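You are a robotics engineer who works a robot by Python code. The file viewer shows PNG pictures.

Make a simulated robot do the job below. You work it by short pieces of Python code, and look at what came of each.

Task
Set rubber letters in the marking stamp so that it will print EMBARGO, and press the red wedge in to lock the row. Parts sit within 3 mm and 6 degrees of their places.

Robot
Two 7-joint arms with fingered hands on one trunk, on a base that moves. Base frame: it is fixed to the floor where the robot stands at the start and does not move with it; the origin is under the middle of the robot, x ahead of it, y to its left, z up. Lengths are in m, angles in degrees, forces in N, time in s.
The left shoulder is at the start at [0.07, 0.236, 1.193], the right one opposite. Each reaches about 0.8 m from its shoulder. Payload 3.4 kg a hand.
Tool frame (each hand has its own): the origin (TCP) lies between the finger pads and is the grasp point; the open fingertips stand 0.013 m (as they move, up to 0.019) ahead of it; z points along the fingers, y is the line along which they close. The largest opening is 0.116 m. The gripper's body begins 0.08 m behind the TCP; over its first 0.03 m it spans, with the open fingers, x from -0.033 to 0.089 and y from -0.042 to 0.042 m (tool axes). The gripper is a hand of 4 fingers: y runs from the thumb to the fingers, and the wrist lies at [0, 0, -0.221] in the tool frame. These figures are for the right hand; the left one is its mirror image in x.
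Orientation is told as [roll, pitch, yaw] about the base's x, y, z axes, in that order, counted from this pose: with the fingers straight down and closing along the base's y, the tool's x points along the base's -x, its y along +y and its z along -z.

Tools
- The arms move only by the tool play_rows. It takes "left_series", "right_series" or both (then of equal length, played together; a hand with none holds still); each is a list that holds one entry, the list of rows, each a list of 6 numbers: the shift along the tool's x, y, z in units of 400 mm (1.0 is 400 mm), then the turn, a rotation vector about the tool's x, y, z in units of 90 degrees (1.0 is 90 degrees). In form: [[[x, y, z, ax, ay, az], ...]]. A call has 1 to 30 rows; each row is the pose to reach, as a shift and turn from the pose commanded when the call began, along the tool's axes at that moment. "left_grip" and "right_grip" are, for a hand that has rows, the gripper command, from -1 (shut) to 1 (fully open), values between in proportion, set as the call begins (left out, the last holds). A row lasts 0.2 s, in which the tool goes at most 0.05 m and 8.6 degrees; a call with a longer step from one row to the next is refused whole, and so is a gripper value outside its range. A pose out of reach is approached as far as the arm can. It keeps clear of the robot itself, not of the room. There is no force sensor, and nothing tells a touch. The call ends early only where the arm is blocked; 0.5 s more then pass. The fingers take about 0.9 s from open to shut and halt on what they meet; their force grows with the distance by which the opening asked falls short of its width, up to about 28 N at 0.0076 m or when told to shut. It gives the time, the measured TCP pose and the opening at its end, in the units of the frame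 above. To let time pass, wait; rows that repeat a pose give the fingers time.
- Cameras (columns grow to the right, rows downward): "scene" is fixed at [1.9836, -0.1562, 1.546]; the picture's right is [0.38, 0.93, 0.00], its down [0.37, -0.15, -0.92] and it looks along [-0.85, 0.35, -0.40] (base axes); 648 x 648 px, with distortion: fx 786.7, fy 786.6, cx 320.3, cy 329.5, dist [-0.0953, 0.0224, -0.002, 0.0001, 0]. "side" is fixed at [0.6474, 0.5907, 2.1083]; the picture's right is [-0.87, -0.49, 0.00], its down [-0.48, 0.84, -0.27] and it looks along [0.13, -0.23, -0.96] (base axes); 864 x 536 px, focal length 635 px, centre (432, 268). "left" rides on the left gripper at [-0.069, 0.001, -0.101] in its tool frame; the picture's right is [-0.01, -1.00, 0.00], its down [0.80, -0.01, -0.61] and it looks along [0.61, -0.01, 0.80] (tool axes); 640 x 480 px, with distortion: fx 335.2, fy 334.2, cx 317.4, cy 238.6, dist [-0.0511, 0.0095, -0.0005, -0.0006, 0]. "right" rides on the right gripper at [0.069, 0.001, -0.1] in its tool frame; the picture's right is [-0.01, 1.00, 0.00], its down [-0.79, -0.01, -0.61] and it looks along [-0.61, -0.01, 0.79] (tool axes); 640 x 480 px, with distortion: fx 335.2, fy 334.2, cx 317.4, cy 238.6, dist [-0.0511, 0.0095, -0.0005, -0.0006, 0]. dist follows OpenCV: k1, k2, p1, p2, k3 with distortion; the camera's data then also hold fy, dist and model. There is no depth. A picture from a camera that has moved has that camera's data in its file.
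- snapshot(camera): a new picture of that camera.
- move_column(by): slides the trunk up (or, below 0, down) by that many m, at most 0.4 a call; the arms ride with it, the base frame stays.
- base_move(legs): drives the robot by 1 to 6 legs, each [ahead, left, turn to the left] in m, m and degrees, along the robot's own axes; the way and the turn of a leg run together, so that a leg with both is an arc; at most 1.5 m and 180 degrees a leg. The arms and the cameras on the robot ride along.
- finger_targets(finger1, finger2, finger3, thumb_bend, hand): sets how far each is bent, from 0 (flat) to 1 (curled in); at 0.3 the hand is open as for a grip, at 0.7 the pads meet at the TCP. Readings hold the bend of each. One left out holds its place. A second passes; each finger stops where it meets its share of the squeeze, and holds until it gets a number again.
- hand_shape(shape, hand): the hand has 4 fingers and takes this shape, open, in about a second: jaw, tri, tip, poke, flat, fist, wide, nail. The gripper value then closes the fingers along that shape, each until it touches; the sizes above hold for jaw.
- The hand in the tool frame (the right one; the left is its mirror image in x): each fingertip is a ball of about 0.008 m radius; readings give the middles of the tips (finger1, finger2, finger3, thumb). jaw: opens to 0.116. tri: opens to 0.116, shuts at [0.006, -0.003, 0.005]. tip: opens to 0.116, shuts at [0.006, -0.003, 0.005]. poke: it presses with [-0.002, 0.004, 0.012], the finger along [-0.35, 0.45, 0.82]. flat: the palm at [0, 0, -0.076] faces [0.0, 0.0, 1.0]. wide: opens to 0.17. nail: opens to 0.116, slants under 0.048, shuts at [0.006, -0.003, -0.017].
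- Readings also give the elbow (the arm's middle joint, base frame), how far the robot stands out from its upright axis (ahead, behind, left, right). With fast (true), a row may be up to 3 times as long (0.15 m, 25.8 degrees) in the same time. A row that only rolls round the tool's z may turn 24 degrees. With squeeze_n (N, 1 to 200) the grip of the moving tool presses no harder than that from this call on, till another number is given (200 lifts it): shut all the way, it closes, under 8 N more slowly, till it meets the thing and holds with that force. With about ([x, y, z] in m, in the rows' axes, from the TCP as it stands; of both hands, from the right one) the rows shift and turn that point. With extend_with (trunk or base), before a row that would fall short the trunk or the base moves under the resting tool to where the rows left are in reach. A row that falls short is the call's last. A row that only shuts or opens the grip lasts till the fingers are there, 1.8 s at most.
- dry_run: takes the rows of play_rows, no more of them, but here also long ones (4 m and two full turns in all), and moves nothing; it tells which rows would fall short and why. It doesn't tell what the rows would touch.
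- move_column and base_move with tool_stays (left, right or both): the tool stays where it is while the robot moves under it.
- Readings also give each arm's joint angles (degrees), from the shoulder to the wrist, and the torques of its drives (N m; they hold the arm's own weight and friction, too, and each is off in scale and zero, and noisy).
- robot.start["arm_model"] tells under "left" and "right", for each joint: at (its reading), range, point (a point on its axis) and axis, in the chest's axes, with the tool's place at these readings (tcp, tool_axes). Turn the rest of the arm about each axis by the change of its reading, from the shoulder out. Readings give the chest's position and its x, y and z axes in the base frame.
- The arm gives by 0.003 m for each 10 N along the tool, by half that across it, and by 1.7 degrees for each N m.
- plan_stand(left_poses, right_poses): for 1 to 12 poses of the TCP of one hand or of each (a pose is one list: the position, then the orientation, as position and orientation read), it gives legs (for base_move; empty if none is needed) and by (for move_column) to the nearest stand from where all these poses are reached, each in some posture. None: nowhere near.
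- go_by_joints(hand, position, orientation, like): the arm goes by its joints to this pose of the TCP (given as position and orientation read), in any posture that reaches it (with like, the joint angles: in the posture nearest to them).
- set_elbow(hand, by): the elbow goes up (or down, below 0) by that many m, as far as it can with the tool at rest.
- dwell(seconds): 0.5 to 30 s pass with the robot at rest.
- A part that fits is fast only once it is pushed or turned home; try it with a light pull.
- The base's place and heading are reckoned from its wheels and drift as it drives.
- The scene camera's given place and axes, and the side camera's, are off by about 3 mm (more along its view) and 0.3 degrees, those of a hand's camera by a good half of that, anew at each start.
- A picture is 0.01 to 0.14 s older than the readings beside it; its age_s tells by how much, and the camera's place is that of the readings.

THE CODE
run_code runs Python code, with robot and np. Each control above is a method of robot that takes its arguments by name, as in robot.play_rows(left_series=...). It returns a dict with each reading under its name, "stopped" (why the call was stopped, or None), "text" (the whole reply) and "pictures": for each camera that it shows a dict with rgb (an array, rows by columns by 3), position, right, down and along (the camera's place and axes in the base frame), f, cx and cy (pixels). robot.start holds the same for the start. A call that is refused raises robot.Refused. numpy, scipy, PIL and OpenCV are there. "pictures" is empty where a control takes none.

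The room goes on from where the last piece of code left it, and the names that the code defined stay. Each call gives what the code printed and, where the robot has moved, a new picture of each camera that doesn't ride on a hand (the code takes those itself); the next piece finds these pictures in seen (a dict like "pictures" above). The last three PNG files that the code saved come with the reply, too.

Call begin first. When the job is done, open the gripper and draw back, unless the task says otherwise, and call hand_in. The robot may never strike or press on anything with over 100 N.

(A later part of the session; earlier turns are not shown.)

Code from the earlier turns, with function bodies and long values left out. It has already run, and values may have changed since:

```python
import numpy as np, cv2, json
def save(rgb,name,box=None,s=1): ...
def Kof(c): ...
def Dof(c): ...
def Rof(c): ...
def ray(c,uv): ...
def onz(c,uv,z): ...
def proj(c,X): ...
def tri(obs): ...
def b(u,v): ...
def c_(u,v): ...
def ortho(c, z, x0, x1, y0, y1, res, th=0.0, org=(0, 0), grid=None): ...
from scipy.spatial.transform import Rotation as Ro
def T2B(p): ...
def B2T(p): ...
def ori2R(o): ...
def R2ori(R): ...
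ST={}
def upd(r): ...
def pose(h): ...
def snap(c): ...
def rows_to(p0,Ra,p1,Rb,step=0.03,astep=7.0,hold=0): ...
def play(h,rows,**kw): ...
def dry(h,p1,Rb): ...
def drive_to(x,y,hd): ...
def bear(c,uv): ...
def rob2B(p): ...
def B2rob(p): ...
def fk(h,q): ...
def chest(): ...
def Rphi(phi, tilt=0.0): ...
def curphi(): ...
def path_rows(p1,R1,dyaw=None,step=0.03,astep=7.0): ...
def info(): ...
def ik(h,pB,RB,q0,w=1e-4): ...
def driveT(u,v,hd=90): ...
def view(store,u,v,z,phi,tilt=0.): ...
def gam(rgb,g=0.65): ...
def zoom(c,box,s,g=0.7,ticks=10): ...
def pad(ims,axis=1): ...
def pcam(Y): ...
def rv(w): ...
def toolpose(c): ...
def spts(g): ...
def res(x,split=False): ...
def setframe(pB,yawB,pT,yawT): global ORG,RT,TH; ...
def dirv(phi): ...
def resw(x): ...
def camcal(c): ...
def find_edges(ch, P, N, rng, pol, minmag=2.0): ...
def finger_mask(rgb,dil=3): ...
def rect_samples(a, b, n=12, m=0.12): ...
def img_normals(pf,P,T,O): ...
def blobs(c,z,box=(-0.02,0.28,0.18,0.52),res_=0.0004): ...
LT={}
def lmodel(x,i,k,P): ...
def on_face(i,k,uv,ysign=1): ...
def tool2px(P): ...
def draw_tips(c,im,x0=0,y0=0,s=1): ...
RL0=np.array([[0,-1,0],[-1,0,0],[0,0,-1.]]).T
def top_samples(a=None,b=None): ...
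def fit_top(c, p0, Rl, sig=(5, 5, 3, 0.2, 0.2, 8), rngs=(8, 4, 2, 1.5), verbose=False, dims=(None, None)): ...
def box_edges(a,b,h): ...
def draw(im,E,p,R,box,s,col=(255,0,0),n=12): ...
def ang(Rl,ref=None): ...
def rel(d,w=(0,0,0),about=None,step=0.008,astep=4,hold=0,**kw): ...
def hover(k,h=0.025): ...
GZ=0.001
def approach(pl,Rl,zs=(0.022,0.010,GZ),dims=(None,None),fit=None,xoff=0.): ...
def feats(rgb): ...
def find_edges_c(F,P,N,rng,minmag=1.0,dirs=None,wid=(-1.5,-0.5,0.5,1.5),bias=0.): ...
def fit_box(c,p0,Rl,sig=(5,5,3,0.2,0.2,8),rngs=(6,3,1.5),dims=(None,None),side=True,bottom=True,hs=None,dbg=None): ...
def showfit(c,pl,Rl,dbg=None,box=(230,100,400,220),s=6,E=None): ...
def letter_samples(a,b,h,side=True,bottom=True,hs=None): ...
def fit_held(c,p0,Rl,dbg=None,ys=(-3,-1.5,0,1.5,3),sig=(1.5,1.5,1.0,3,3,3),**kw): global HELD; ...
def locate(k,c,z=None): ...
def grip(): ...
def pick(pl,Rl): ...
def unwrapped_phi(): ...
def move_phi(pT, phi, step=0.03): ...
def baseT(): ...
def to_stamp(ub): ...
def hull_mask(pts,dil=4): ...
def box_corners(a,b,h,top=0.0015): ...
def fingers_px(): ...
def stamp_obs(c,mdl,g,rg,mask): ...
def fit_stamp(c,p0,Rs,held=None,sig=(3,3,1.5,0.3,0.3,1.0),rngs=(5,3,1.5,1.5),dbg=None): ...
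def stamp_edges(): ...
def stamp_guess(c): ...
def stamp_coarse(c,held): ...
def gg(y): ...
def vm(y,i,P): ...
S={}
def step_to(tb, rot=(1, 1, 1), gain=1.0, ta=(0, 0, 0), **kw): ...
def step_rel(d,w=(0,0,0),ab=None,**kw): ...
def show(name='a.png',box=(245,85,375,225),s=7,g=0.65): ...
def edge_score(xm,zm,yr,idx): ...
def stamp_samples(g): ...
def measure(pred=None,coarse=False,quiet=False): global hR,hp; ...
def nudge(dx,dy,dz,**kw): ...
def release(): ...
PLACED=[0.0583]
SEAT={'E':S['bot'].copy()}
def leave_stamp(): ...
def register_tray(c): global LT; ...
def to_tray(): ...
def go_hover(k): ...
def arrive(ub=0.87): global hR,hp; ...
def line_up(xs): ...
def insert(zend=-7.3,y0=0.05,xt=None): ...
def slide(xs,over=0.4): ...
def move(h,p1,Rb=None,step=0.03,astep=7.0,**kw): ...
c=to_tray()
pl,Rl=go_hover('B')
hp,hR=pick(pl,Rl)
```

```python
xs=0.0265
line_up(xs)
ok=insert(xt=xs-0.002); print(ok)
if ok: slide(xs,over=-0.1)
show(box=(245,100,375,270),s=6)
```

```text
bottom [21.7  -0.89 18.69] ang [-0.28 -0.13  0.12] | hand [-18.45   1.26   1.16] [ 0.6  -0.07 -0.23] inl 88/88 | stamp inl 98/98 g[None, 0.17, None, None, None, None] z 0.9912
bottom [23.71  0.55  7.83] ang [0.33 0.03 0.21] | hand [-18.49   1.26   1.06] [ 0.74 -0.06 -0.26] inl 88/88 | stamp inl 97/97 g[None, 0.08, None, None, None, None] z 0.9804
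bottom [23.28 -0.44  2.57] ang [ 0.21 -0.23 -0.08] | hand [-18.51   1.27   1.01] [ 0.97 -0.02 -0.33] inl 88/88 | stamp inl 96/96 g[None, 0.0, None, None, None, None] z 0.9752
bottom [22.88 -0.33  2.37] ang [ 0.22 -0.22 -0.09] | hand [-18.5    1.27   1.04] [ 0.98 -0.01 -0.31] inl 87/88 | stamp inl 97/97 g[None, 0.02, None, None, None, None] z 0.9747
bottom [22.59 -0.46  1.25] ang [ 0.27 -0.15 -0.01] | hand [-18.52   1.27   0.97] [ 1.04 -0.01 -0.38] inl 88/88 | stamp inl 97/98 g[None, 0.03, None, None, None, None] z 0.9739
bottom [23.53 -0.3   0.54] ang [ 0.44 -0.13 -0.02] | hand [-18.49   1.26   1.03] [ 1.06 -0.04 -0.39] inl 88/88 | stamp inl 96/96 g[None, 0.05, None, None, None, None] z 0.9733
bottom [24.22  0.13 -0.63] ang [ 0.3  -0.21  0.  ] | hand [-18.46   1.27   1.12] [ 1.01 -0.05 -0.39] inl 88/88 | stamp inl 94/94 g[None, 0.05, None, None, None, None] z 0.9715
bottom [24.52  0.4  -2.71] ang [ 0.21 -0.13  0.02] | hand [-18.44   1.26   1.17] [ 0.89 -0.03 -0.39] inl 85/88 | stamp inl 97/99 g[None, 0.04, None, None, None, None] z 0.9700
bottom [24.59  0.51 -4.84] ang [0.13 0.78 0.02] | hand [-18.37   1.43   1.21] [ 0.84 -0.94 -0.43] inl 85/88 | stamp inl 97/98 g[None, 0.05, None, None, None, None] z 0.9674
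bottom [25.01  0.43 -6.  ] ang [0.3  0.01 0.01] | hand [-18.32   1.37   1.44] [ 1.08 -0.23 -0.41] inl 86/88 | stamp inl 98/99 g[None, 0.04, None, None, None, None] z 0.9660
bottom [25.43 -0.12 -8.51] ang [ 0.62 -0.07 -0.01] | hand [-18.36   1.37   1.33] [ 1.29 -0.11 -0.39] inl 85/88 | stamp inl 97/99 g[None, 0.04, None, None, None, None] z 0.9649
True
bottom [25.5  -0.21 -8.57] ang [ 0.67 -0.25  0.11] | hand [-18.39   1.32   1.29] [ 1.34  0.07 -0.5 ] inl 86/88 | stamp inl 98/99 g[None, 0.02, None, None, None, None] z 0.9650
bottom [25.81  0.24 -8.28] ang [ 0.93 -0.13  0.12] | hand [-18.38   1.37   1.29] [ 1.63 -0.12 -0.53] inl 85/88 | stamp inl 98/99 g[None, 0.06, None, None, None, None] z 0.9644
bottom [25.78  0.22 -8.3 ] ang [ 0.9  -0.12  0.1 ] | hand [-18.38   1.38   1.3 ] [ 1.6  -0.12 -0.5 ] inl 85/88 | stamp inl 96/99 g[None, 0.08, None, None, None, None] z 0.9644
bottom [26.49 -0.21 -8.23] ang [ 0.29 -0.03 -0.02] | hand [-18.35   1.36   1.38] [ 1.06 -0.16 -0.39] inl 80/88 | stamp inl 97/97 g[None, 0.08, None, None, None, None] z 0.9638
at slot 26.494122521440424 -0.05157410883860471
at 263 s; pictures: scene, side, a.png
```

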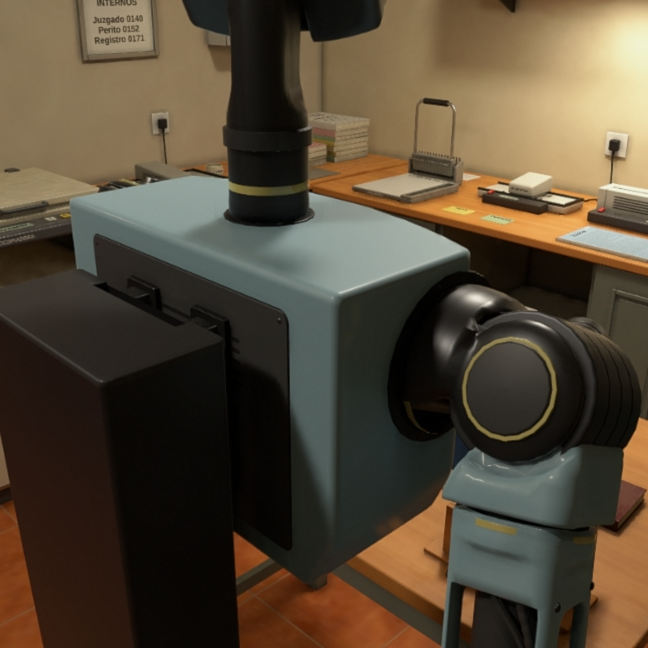

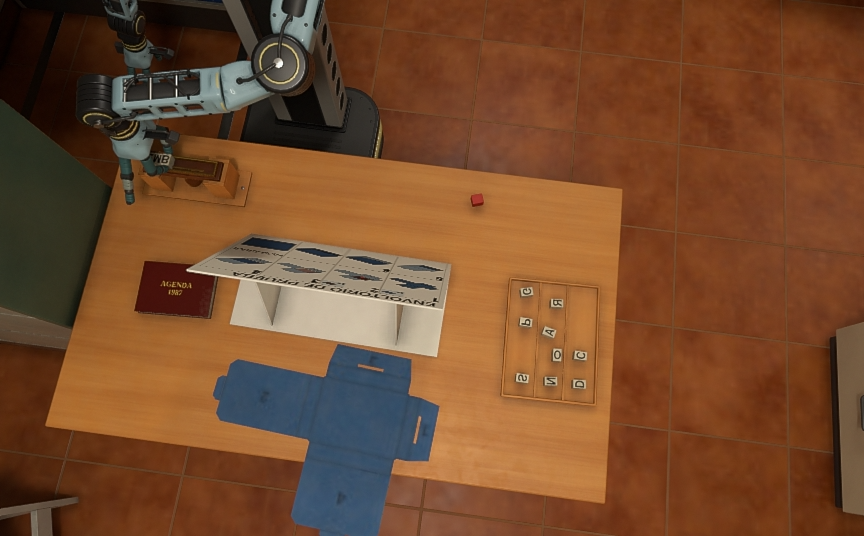

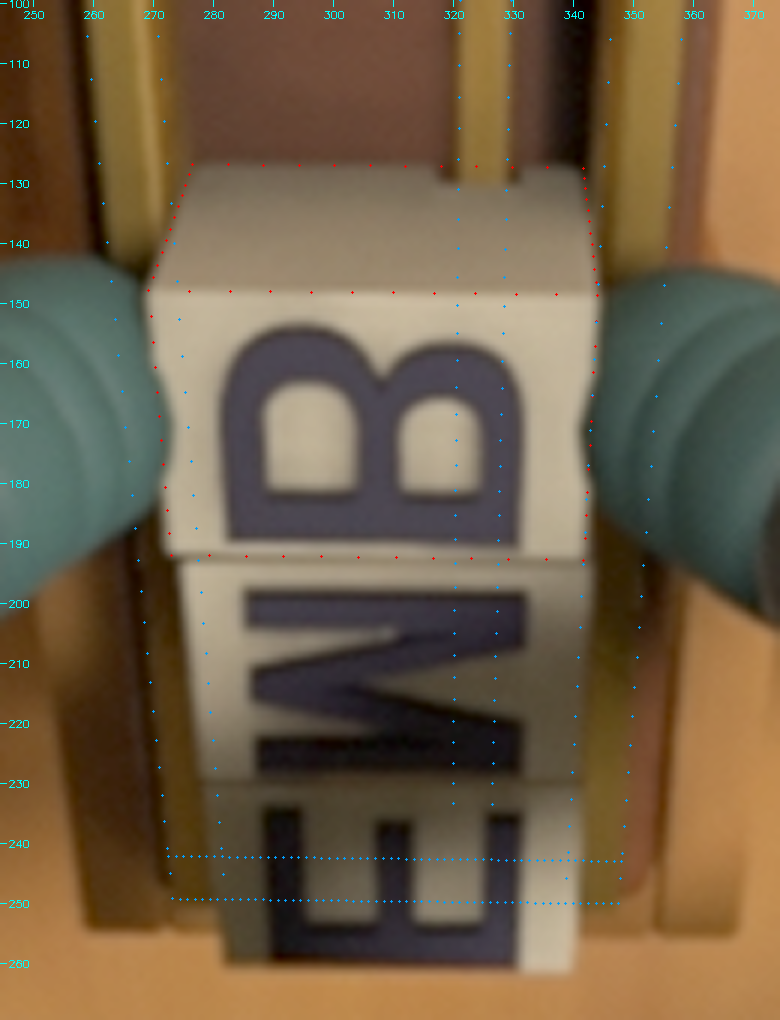

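```python
nudge(0.4,0.1,0,hold=1)
release(); SEAT['B']=S['bot'].copy(); PLACED.append(float(S['bot'][0]))
show('a.png',box=(245,100,375,270),s=5)
leave_stamp(); c=to_tray()
pl,Rl=go_hover('A')
```

```text
bottom [26.88 -0.21 -7.75] ang [ 0.3  -0.07  0.06] | hand [-18.45   1.34   1.09] [ 1.07 -0.12 -0.48] inl 83/88 | stamp inl 96/97 g[None, 0.07, None, None, None, None] z 0.9639
open 0.0324
bottom [26.13  0.45 -8.58] ang [ 0.76 -0.11  0.23] | hand [-18.85   0.82   1.98] [ 1.52 -0.19 -0.64] inl 80/88 | stamp inl 113/113 g[-0.56, -0.09, None, None, None, None] z 0.9639
base [1.0403, -0.1808, 108.1] 272.6
base [0.9868, -0.06, 108.5] 278.6
tray: matched ['G', 'R', 'P', 'A', 'C', 'O', 'D', 'N', 'S'] of 9 shift [-0.0047 -0.009 ] turn 0.24 max res 0.0004
frame [ 0.5556 -0.0387  0.    ] 18.883436907843382
t 286.4 TCP(T) [0.1332 0.3178 0.9212] phi 76.0 ori [0.0, -0.3, 94.9] q [36.4, 45.7, -48.4, 92.0, 55.7, -88.7, 109.7] elbow(T) [-0.015   0.0505  1.166 ] chest z 1.3202
[-17.1803  -2.615   45.7102] [-0.2949  0.4923  0.1169] {'n': 94, 'of': 94, 'med': 0.11, 'inl': 94, 'grp': [0.08, 0.14, 0.0, -0.1, -0.09, -0.22, -0.01]}
at 286 s; pictures: scene, side, a.png, b.png
```

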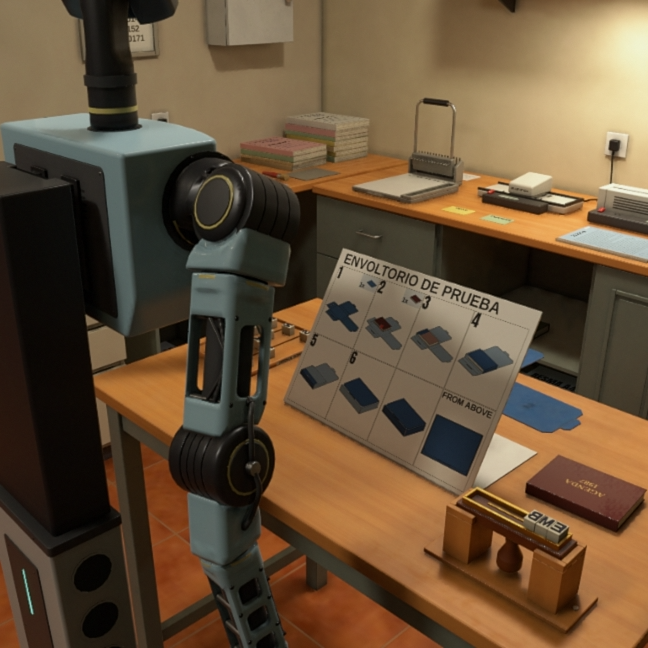

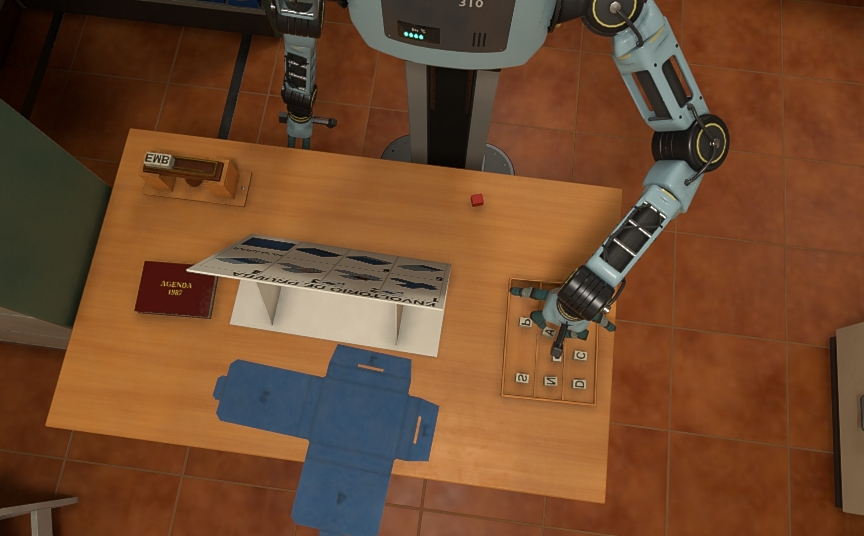

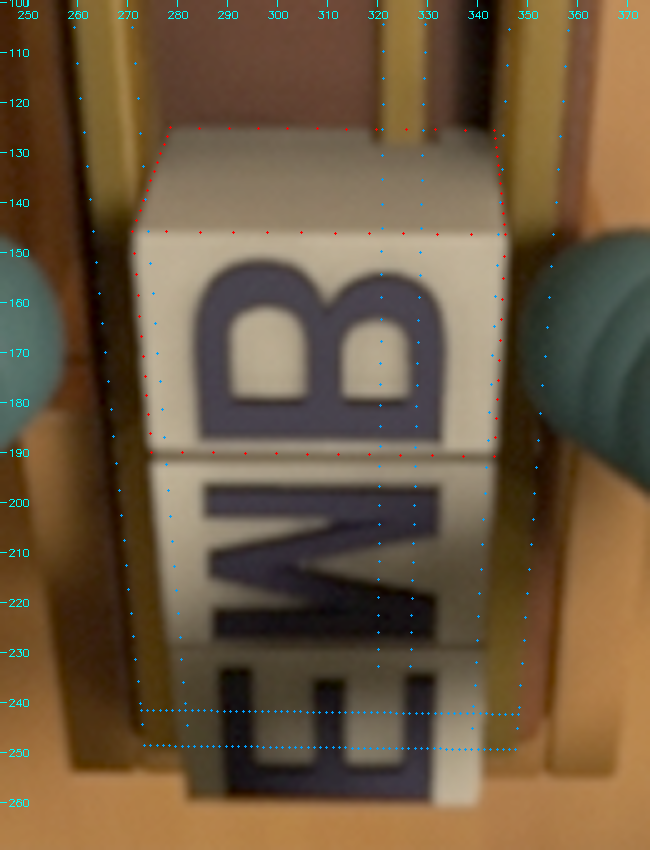

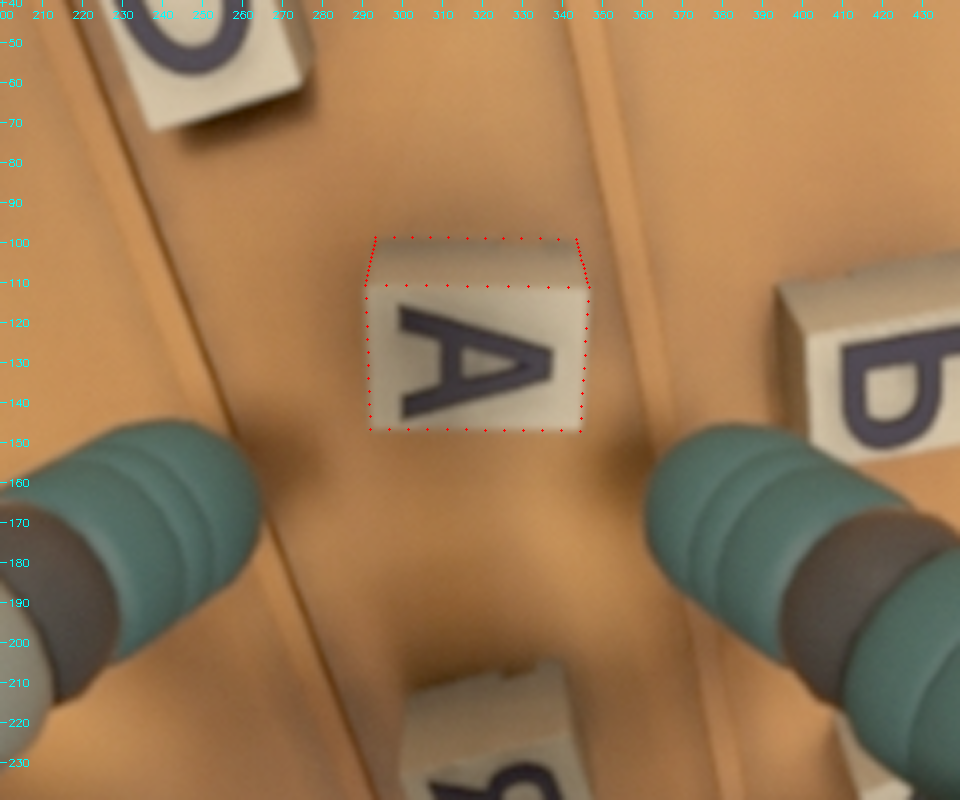

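```python
r=upd(robot.finger_targets(hand='left',finger1=0.59,thumb_bend=0.602)); print(r['left_fingertips'],r['left_grip_width'])
pl,Rl,c=approach(pl,Rl,(0.025,0.013),fit=fit_box)
save(showfit(c,pl,Rl,box=(230,90,470,230),s=4),'b.png')
```

```text
[[-0.0194, 0.0234, 0.0049], [0.0196, 0.0949, -0.0135], [0.0195, -0.0954, -0.0155], [-0.0194, -0.0223, 0.0053]] 0.0322
z 0.025 -> [-18.1234   1.4218  25.3865] [-0.3191  0.3042 -0.2628] {'n': 90, 'of': 94, 'med': 0.17, 'inl': 89, 'grp': [0.12, 0.14, -0.27, -0.25, -0.16, -0.19, 0.11]} TCP [0.1367 0.316  0.9027]
z 0.013 -> [-18.8115   0.2557  11.8256] [-0.2546  0.3705 -0.4408] {'n': 88, 'of': 94, 'med': 0.09, 'inl': 87, 'grp': [0.08, 0.03, 0.09, 0.07, -0.26, -0.12, 0.01]} TCP [0.1365 0.3161 0.8879]
at 289 s; pictures: scene, side, b.png
```

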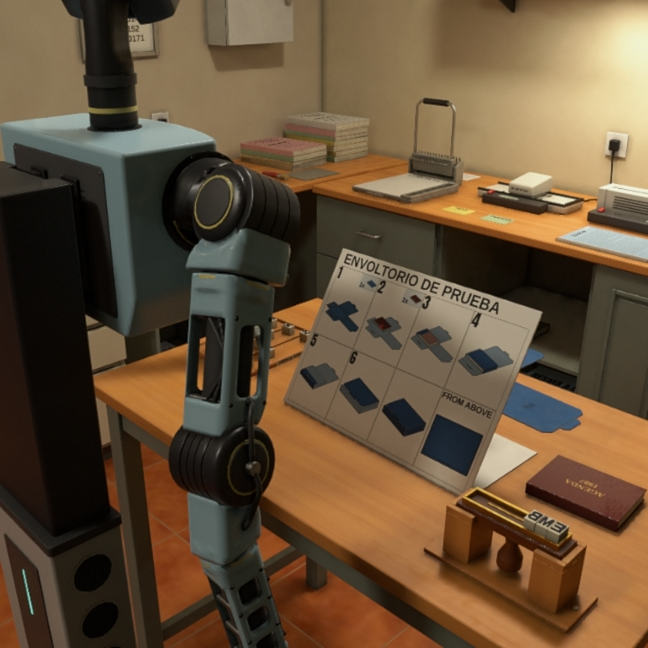

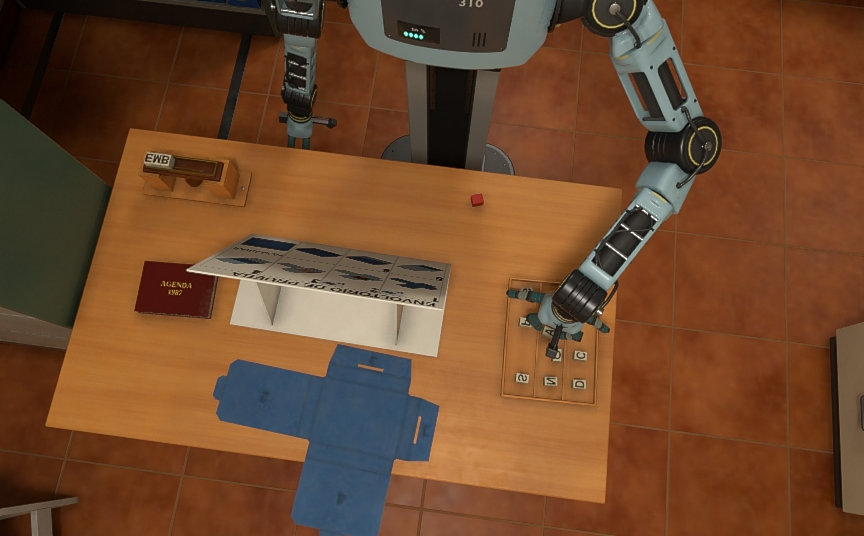

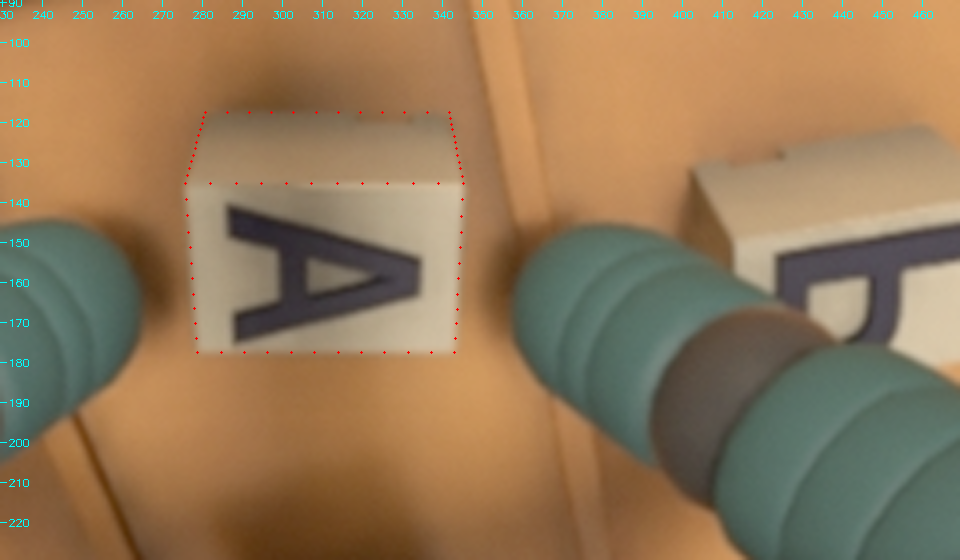

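```python
def pick(pl,Rl,zs=(0.025,0.012,0.005,GZ)):
    pl,Rl,c=approach(pl,Rl,zs,fit=fit_box)
    assert abs(pl[2]-GZ)<0.0015 and abs(pl[1])<0.002
    grip()
    rel([0,0,-0.012],step=0.004)
    c=snap('left'); dbg={}; pl,Rl,q_=fit_held(c,np.array([pl[0],0,pl[2]]),RL0,dbg); print('held',pl*1000,ang(Rl),q_)
    save(showfit(c,pl,Rl,dbg,box=(230,100,470,220),s=4),'a.png')
    assert 0.019<ST['left_grip_width']<0.024 and abs(pl[2]-0.0012)<0.002
    return pl,Rl
hp,hR=pick(pl,Rl,(0.005,GZ))
del LT['A']
arrive(0.85)
```

```text
z 0.005 -> [-19.5596  -0.295    5.4808] [-0.2942  0.2801  0.2406] {'n': 89, 'of': 94, 'med': 0.15, 'inl': 86, 'grp': [0.11, 0.13, -0.12, -0.17, -0.23, -0.21, 0.03]} TCP [0.1355 0.316  0.8826]
z 0.001 -> [-18.5641   0.5513   0.0227] [-0.2589  0.2787  0.1878] {'n': 92, 'of': 94, 'med': 0.13, 'inl': 90, 'grp': [0.12, 0.07, -0.01, -0.04, -0.21, -0.12, 0.03]} TCP [0.136  0.3161 0.8762]
grip 0.0215 [0.61, 0.0, 0.0, 0.67] [-0.0191, 0.0216, 0.0059] [-0.0194, -0.015, 0.0051]
held [-18.7628   2.6021   0.6389] [0.5346 0.7508 0.2691] {'n': 79, 'of': 88, 'med': 0.15, 'inl': 76, 'grp': [0.21, 0.12, 0.06, 0.01, -0.25, -0.36, 0.06]}
base [1.027, -0.1887, 108.5] 303.5
base [1.4597, -0.0501, 108.5] 309.8
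t 309.8 TCP(T) [0.7885 0.1007 1.0415] phi -179.7 ori [-0.1, 0.1, -160.8] q [62.7, 29.8, -72.1, 110.9, 68.8, -101.2, -104.2] elbow(T) [0.5075 0.0001 1.2145] chest z 1.3219
bottom [-41.99  -4.47  42.8 ] ang [ 0.56 -0.22  0.25] | hand [-18.96   2.61   0.09] [0.48 0.41 0.36] inl 88/88 | stamp inl 142/143 g[0.02, -0.22, 0.12, 0.09, None, 0.08] z 1.0147
bottom [-41.98  -4.47  42.76] ang [ 0.55 -0.2   0.24] | hand [-18.96   2.61   0.09] [0.47 0.41 0.37] inl 88/88 | stamp inl 142/143 g[0.06, -0.07, 0.11, 0.1, None, 0.08] z 1.0147
frame [ 0.5544 -0.0238  0.    ] 18.182787752194375
at 312 s; pictures: scene, side, a.png, b.png
```

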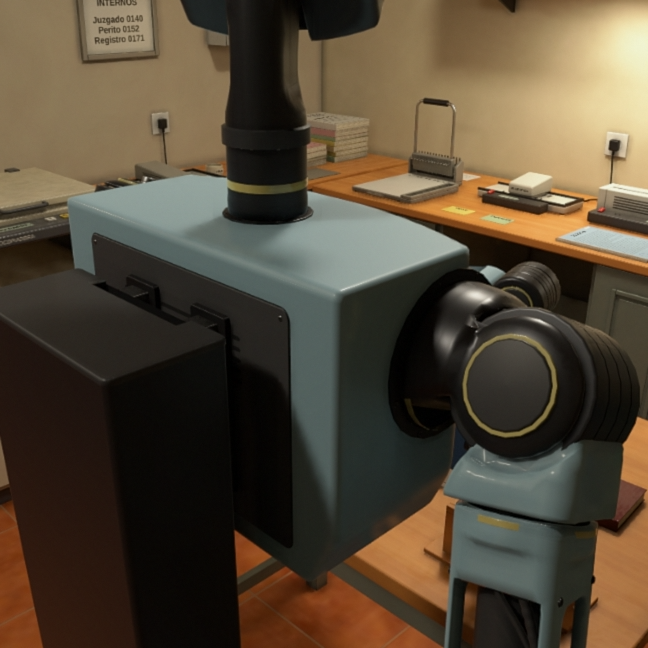

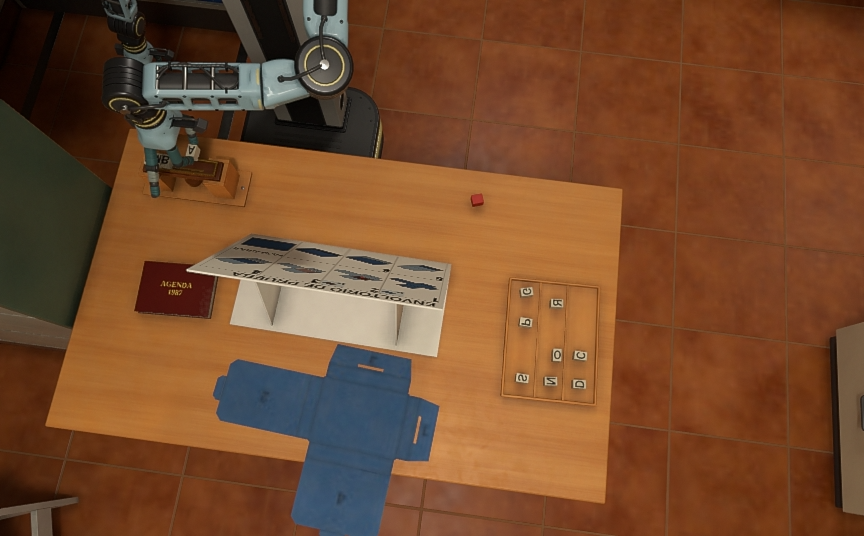

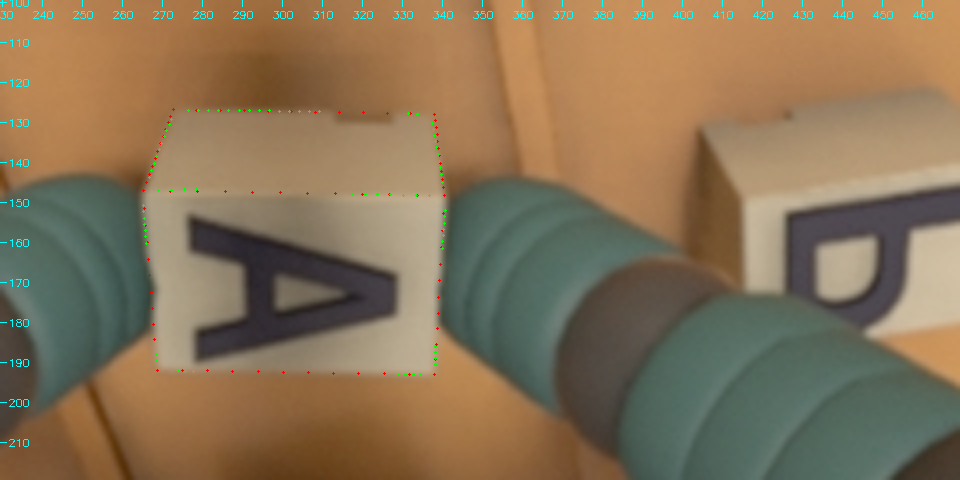

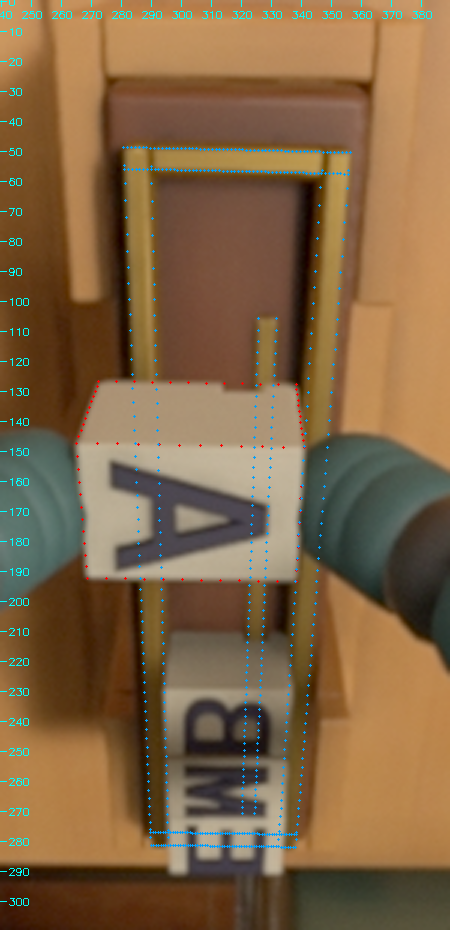

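```python
def slide(xs,over=0.4,zt=-8.0):
    a0=ang(hR)[1]
    for i in range(10):
        b=S['bot']*1000; dp=ang(hR)[1]-a0
        if dp<-0.6 or b[0]>xs*1000+over: print('contact' if dp<-0.6 else 'at slot',b[0],dp); return
        dx=float(np.clip((xs*1000-b[0])*0.6,0.4,1.2)); dy=float(np.clip(-b[1]*0.3,-0.2,0.2)); dz=float(np.clip((zt-b[2])*0.4,-0.3,0.3))
        nudge(dx,dy,dz,hold=1)
xs=0.0105
line_up(xs)
ok=insert(zend=-5.8,xt=xs-0.002); print(ok)
if ok: slide(xs,over=-0.1,zt=-6.8)
show(box=(245,100,375,300),s=5)
```

```text
bottom [ 2.74 -1.06 20.68] ang [ 0.14  0.26 -0.01] | hand [-18.92   2.6    0.19] [0.4  0.4  0.32] inl 88/88 | stamp inl 122/122 g[-0.11, 0.0, None, None, None, None] z 0.9916
bottom [ 7.74 -0.36  8.36] ang [-0.17 -0.04  0.02] | hand [-18.97   2.6    0.07] [0.49 0.39 0.26] inl 88/88 | stamp inl 118/118 g[-0.14, -0.09, None, None, None, None] z 0.9794
bottom [7.3  0.78 2.6 ] ang [-0.37 -0.23 -0.03] | hand [-18.97   2.59   0.07] [0.31 0.4  0.32] inl 87/88 | stamp inl 120/120 g[-0.18, -0.09, None, None, None, None] z 0.9734
bottom [8.28 0.62 1.59] ang [-0.38 -0.17 -0.03] | hand [-18.94   2.59   0.11] [0.3  0.42 0.33] inl 86/88 | stamp inl 118/119 g[-0.25, -0.12, None, None, None, None] z 0.9731
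bottom [8.12 0.21 0.78] ang [-0.17 -0.26  0.01] | hand [-18.96   2.59   0.07] [0.5  0.42 0.28] inl 87/88 | stamp inl 116/118 g[-0.32, -0.12, None, None, None, None] z 0.9713
bottom [ 7.88 -0.75 -0.15] ang [-0.26 -0.27  0.02] | hand [-19.01   2.58  -0.06] [0.44 0.46 0.29] inl 87/88 | stamp inl 117/117 g[-0.25, -0.04, None, None, None, None] z 0.9703
bottom [ 8.15 -1.1  -0.54] ang [-0.2  -0.32 -0.02] | hand [-19.01   2.59  -0.05] [0.49 0.5  0.34] inl 88/88 | stamp inl 114/114 g[-0.28, -0.05, None, None, None, None] z 0.9701
bottom [ 8.82 -0.34 -0.62] ang [-0.19 -0.28 -0.02] | hand [-18.99   2.59   0.  ] [0.49 0.48 0.32] inl 86/88 | stamp inl 116/116 g[-0.24, -0.11, None, None, None, None] z 0.9698
bottom [ 8.35 -0.13 -2.26] ang [-0.   -0.22  0.03] | hand [-18.97   2.59   0.02] [0.67 0.45 0.27] inl 82/88 | stamp inl 118/118 g[-0.18, -0.07, None, None, None, None] z 0.9689
bottom [ 8.52 -0.17 -3.83] ang [ 0.33 -0.23  0.06] | hand [-18.96   2.58   0.02] [0.92 0.43 0.23] inl 80/88 | stamp inl 118/119 g[-0.22, -0.09, None, None, None, None] z 0.9667
bottom [ 8.31 -0.22 -6.53] ang [ 0.18 -0.09  0.03] | hand [-18.92   2.56   0.05] [0.79 0.32 0.25] inl 85/88 | stamp inl 116/117 g[-0.34, -0.18, None, None, None, None] z 0.9651
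True
bottom [ 8.91  0.05 -6.71] ang [ 0.14 -0.22  0.04] | hand [-18.94   2.61   0.09] [0.81 0.48 0.24] inl 79/88 | stamp inl 116/118 g[-0.24, -0.15, None, None, None, None] z 0.9653
bottom [ 9.96  0.11 -6.8 ] ang [ 0.05 -0.32  0.06] | hand [-18.98   2.6   -0.04] [0.71 0.54 0.22] inl 79/88 | stamp inl 116/118 g[-0.2, -0.05, None, None, None, None] z 0.9649
bottom [10.24 -0.03 -7.12] ang [ 0.08 -0.32  0.09] | hand [-18.97   2.6   -0.04] [0.73 0.5  0.19] inl 78/88 | stamp inl 115/116 g[-0.34, -0.09, None, None, None, None] z 0.9648
bottom [10.65  0.39 -6.86] ang [ 0.06 -0.03  0.05] | hand [-18.96   2.61   0.01] [0.72 0.27 0.25] inl 80/88 | stamp inl 117/118 g[-0.29, -0.17, None, None, None, None] z 0.9651
at slot 10.650592708876074 -0.04954191214765247
at 323 s; pictures: scene, side, a.png
```

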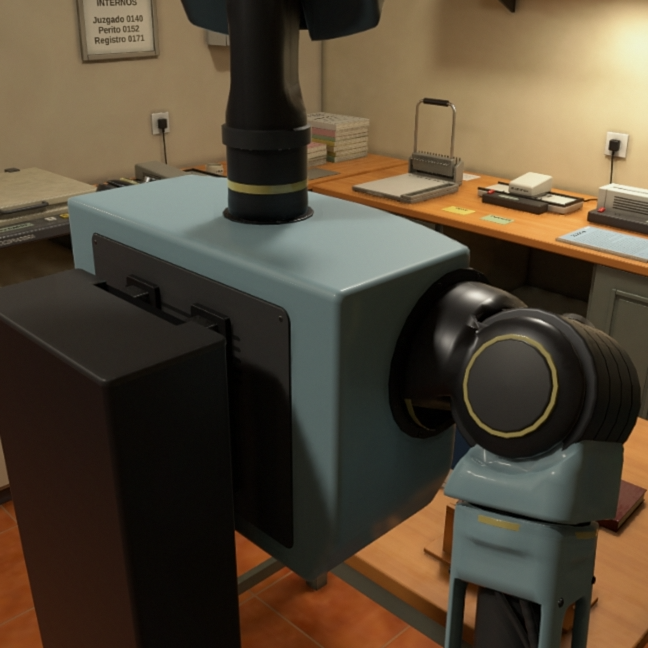

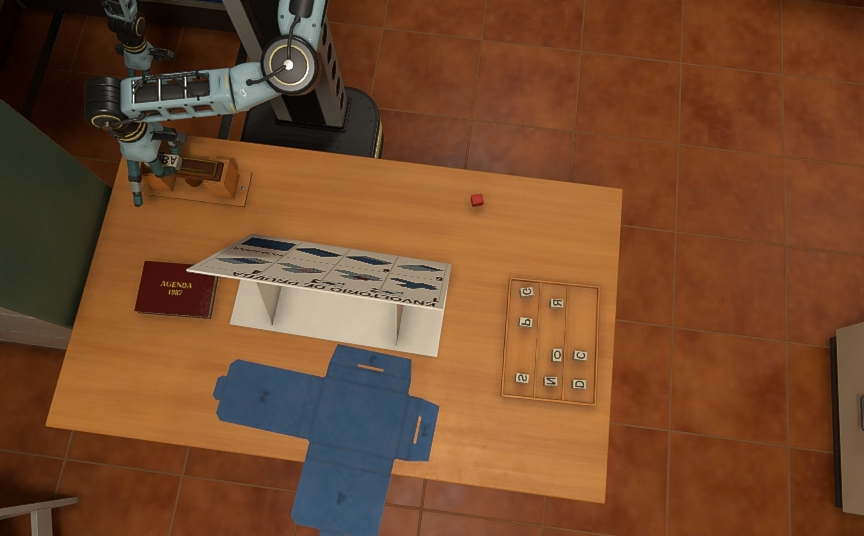

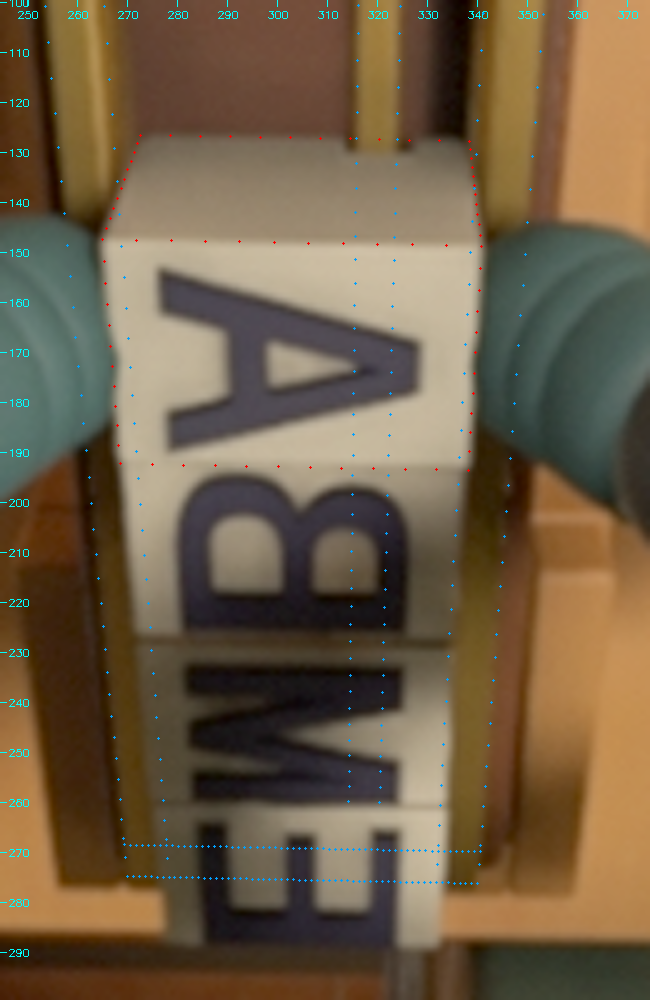

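```python
ims=[zoom(S['c'],(255,115,355,295),4)]
nudge(0.4,-0.1,-0.2,hold=1); ims.append(zoom(S['c'],(255,115,355,295),4))
nudge(0.4,0,-0.2,hold=1); ims.append(zoom(S['c'],(255,115,355,295),4))
save(pad(ims),'a.png')
```

```text
bottom [11.51  0.53 -7.25] ang [ 0.35 -0.06  0.15] | hand [-19.02   2.64  -0.05] [0.97 0.29 0.15] inl 79/88 | stamp inl 118/119 g[-0.31, -0.15, None, None, None, None] z 0.9636
bottom [11.51  0.52 -7.25] ang [ 0.49 -0.1   0.25] | hand [-19.06   2.62  -0.07] [1.12 0.3  0.04] inl 79/88 | stamp inl 116/119 g[-0.31, -0.21, None, None, None, None] z 0.9635
at 324 s; pictures: scene, side, a.png
```

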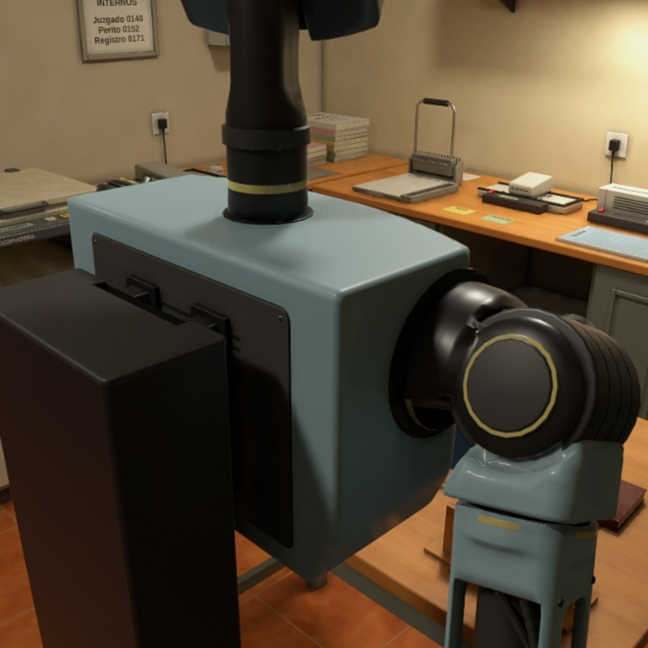

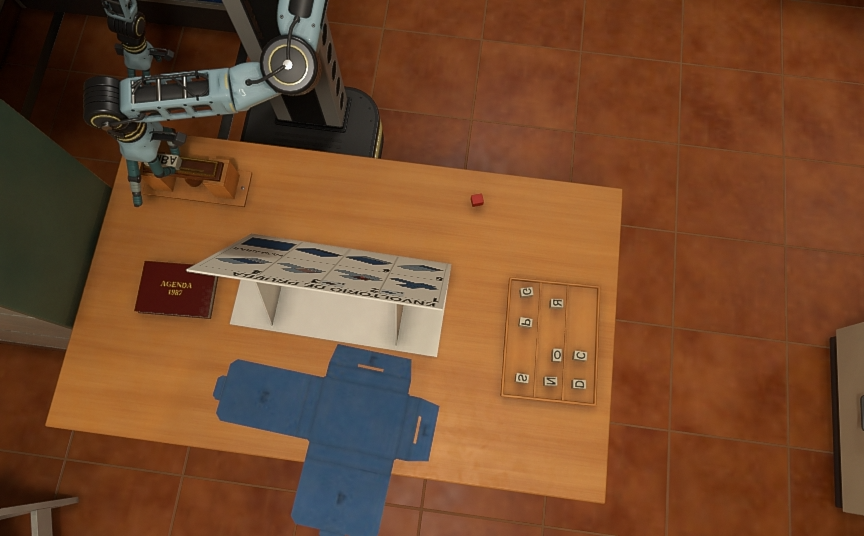

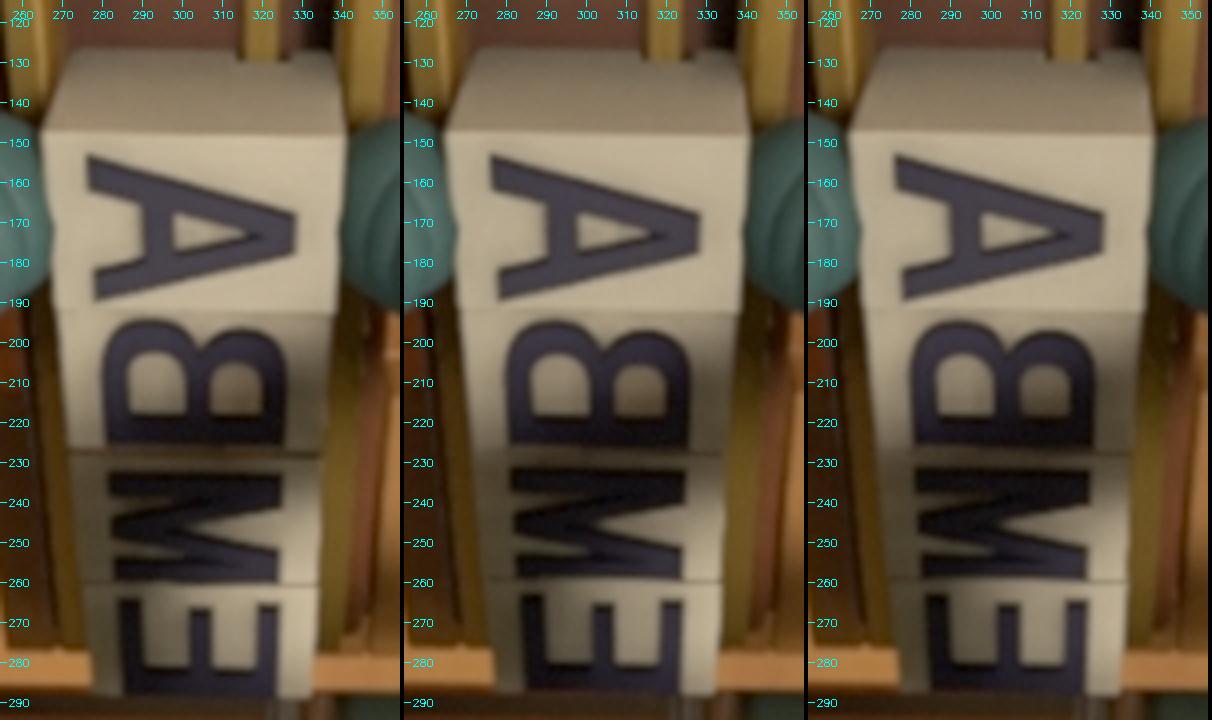

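```python
nudge(-0.3,-0.2,0,hold=1)
release(); SEAT['A']=S['bot'].copy(); PLACED.append(float(S['bot'][0]))
show('a.png',box=(245,100,375,300),s=4)
leave_stamp(); c=to_tray()
pl,Rl=go_hover('R')
```

```text
bottom [11.5   0.47 -7.23] ang [ 0.4  -0.11  0.18] | hand [-19.08   2.61  -0.11] [1.02 0.31 0.1 ] inl 80/88 | stamp inl 116/118 g[-0.34, -0.21, None, None, None, None] z 0.9634
open 0.0341
bottom [11.33  0.41 -8.15] ang [ 0.83 -0.16  0.81] | hand [-19.11   2.51   0.15] [ 1.47  0.43 -0.54] inl 85/88 | stamp inl 130/131 g[-0.47, -0.22, None, None, None, None] z 0.9634
base [1.0342, -0.1824, 108.6] 333.6
base [0.9899, -0.0623, 108.6] 339.8
tray: matched ['G', 'R', 'P', 'O', 'D', 'N', 'S'] of 7 shift [-0.0032 -0.0086] turn 0.24 max res 0.0007
frame [ 0.5558 -0.0331  0.    ] 18.42042741156215
t 348.0 TCP(T) [0.1284 0.2578 0.9212] phi 93.7 ori [-0.1, -0.1, 112.1] q [19.7, 48.5, -35.5, 106.1, 50.4, -92.3, 129.0] elbow(T) [-0.0303 -0.0052  1.1461] chest z 1.3214
[-19.3116  -1.8518  44.6803] [-0.1477  0.2915 -0.0305] {'n': 94, 'of': 94, 'med': 0.07, 'inl': 94, 'grp': [0.02, 0.01, 0.07, 0.02, -0.45, -0.09, 0.01]}
at 348 s; pictures: scene, side, a.png, b.png
```

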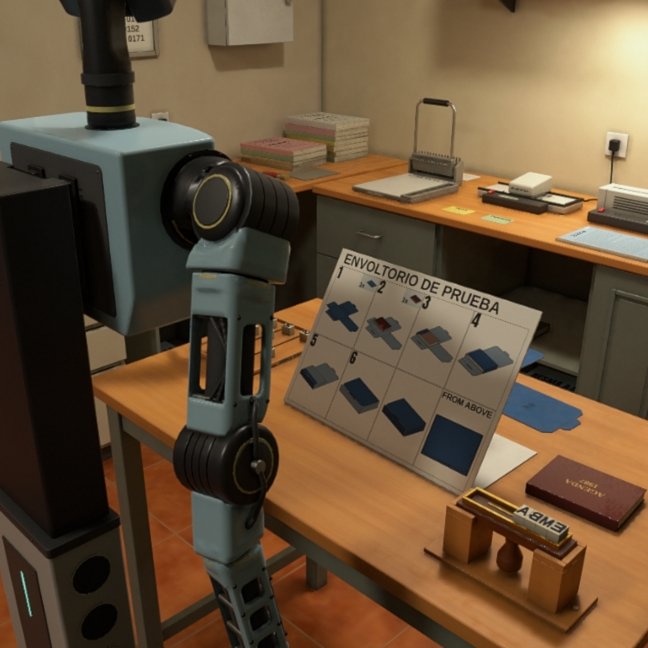

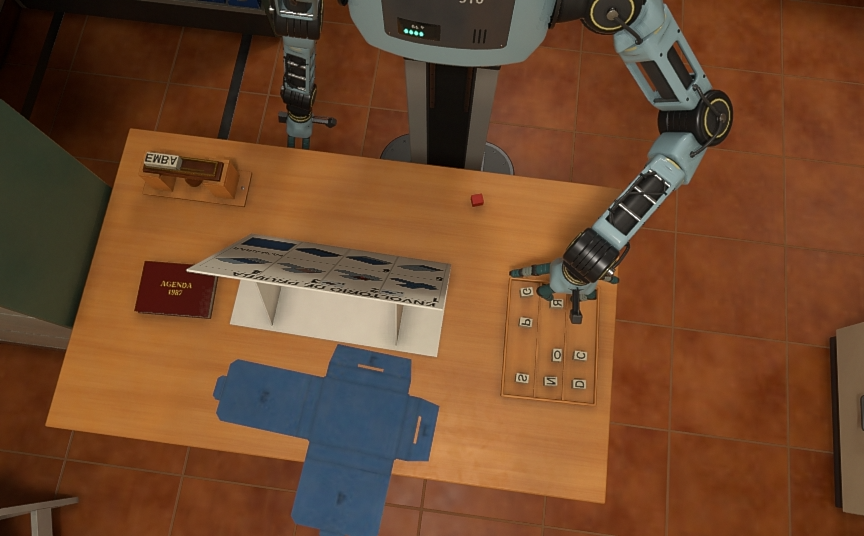

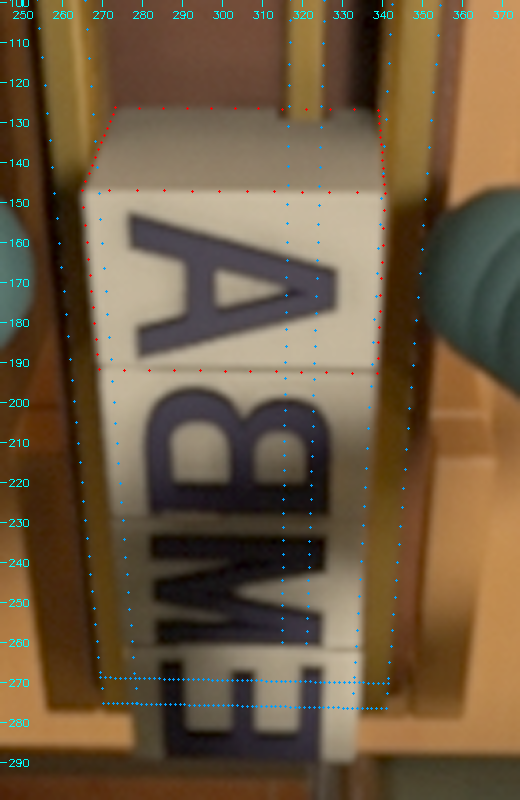

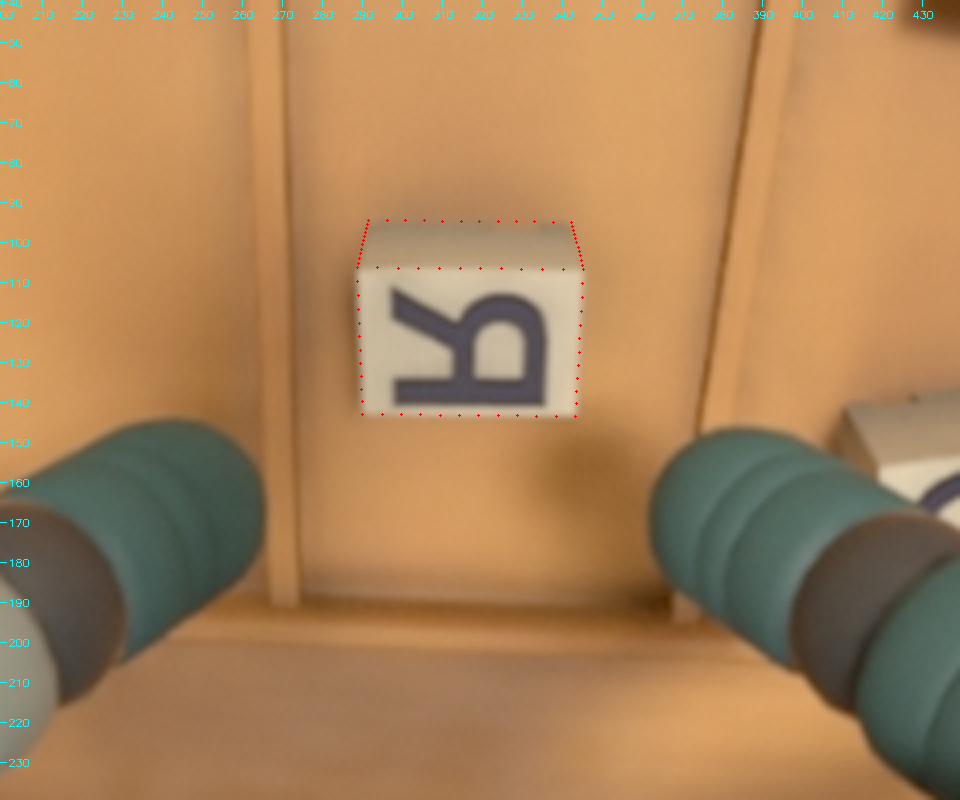

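```python
GZ=0.0013
hp,hR=pick(pl,Rl,(0.025,0.012,0.005,GZ))
del LT['R']
arrive(0.84)
```

```text
z 0.025 -> [-17.5565  -0.4996  24.9868] [-0.0723  0.2069 -0.2815] {'n': 94, 'of': 94, 'med': 0.12, 'inl': 94, 'grp': [0.14, 0.06, -0.02, -0.1, -0.22, -0.09, 0.11]} TCP [0.1307 0.2587 0.9007]
z 0.012 -> [-19.3617   0.337   13.1055] [-0.0141  0.1053  0.231 ] {'n': 94, 'of': 94, 'med': 0.12, 'inl': 93, 'grp': [0.12, 0.1, -0.06, -0.13, -0.17, -0.15, 0.09]} TCP [0.1305 0.2564 0.8889]
z 0.005 -> [-17.7994  -0.2131   4.4157] [-0.0172  0.188   0.1885] {'n': 94, 'of': 94, 'med': 0.14, 'inl': 94, 'grp': [0.13, 0.15, 0.07, -0.12, -0.1, -0.19, -0.06]} TCP [0.1311 0.2581 0.8804]
z 0.0013 -> [-17.8681   0.2454   1.7656] [-0.0109  0.0219 -0.2106] {'n': 94, 'of': 94, 'med': 0.1, 'inl': 94, 'grp': [0.09, 0.08, -0.03, -0.08, -0.13, -0.14, 0.12]} TCP [0.1304 0.259  0.8775]
grip 0.0214 [0.61, 0.0, 0.0, 0.67] [-0.0197, 0.0199, 0.006] [-0.0195, -0.0158, 0.0074]
held [-17.8554   1.7254   2.4095] [0.0655 0.3414 0.0125] {'n': 87, 'of': 88, 'med': 0.09, 'inl': 86, 'grp': [0.1, 0.1, 0.01, -0.01, -0.04, -0.09, 0.02]}
base [1.0327, -0.1898, 108.6] 364.4
base [1.4388, -0.0544, 107.9] 371.4
t 371.4 TCP(T) [0.774  0.0995 1.0417] phi 179.8 ori [-0.1, 0.2, -161.8] q [60.0, 28.0, -69.8, 110.7, 66.6, -103.1, -104.7] elbow(T) [ 0.4898 -0.0041  1.2047] chest z 1.3223
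bottom [-46.24  -6.55  40.35] ang [0.14 0.12 0.16] | hand [-18.17   1.71   1.71] [ 0.15 -0.05  0.07] inl 86/88 | stamp inl 131/132 g[-0.09, -1.05, 0.11, 0.11, None, 0.04] z 1.0137
bottom [-46.23  -6.56  40.38] ang [0.15 0.13 0.16] | hand [-18.17   1.71   1.7 ] [ 0.15 -0.05  0.08] inl 86/88 | stamp inl 132/132 g[-0.03, -0.66, 0.13, 0.07, None, -0.01] z 1.0137
frame [ 0.5577 -0.0193  0.    ] 17.81293243465073
at 373 s; pictures: scene, side, a.png, b.png
```

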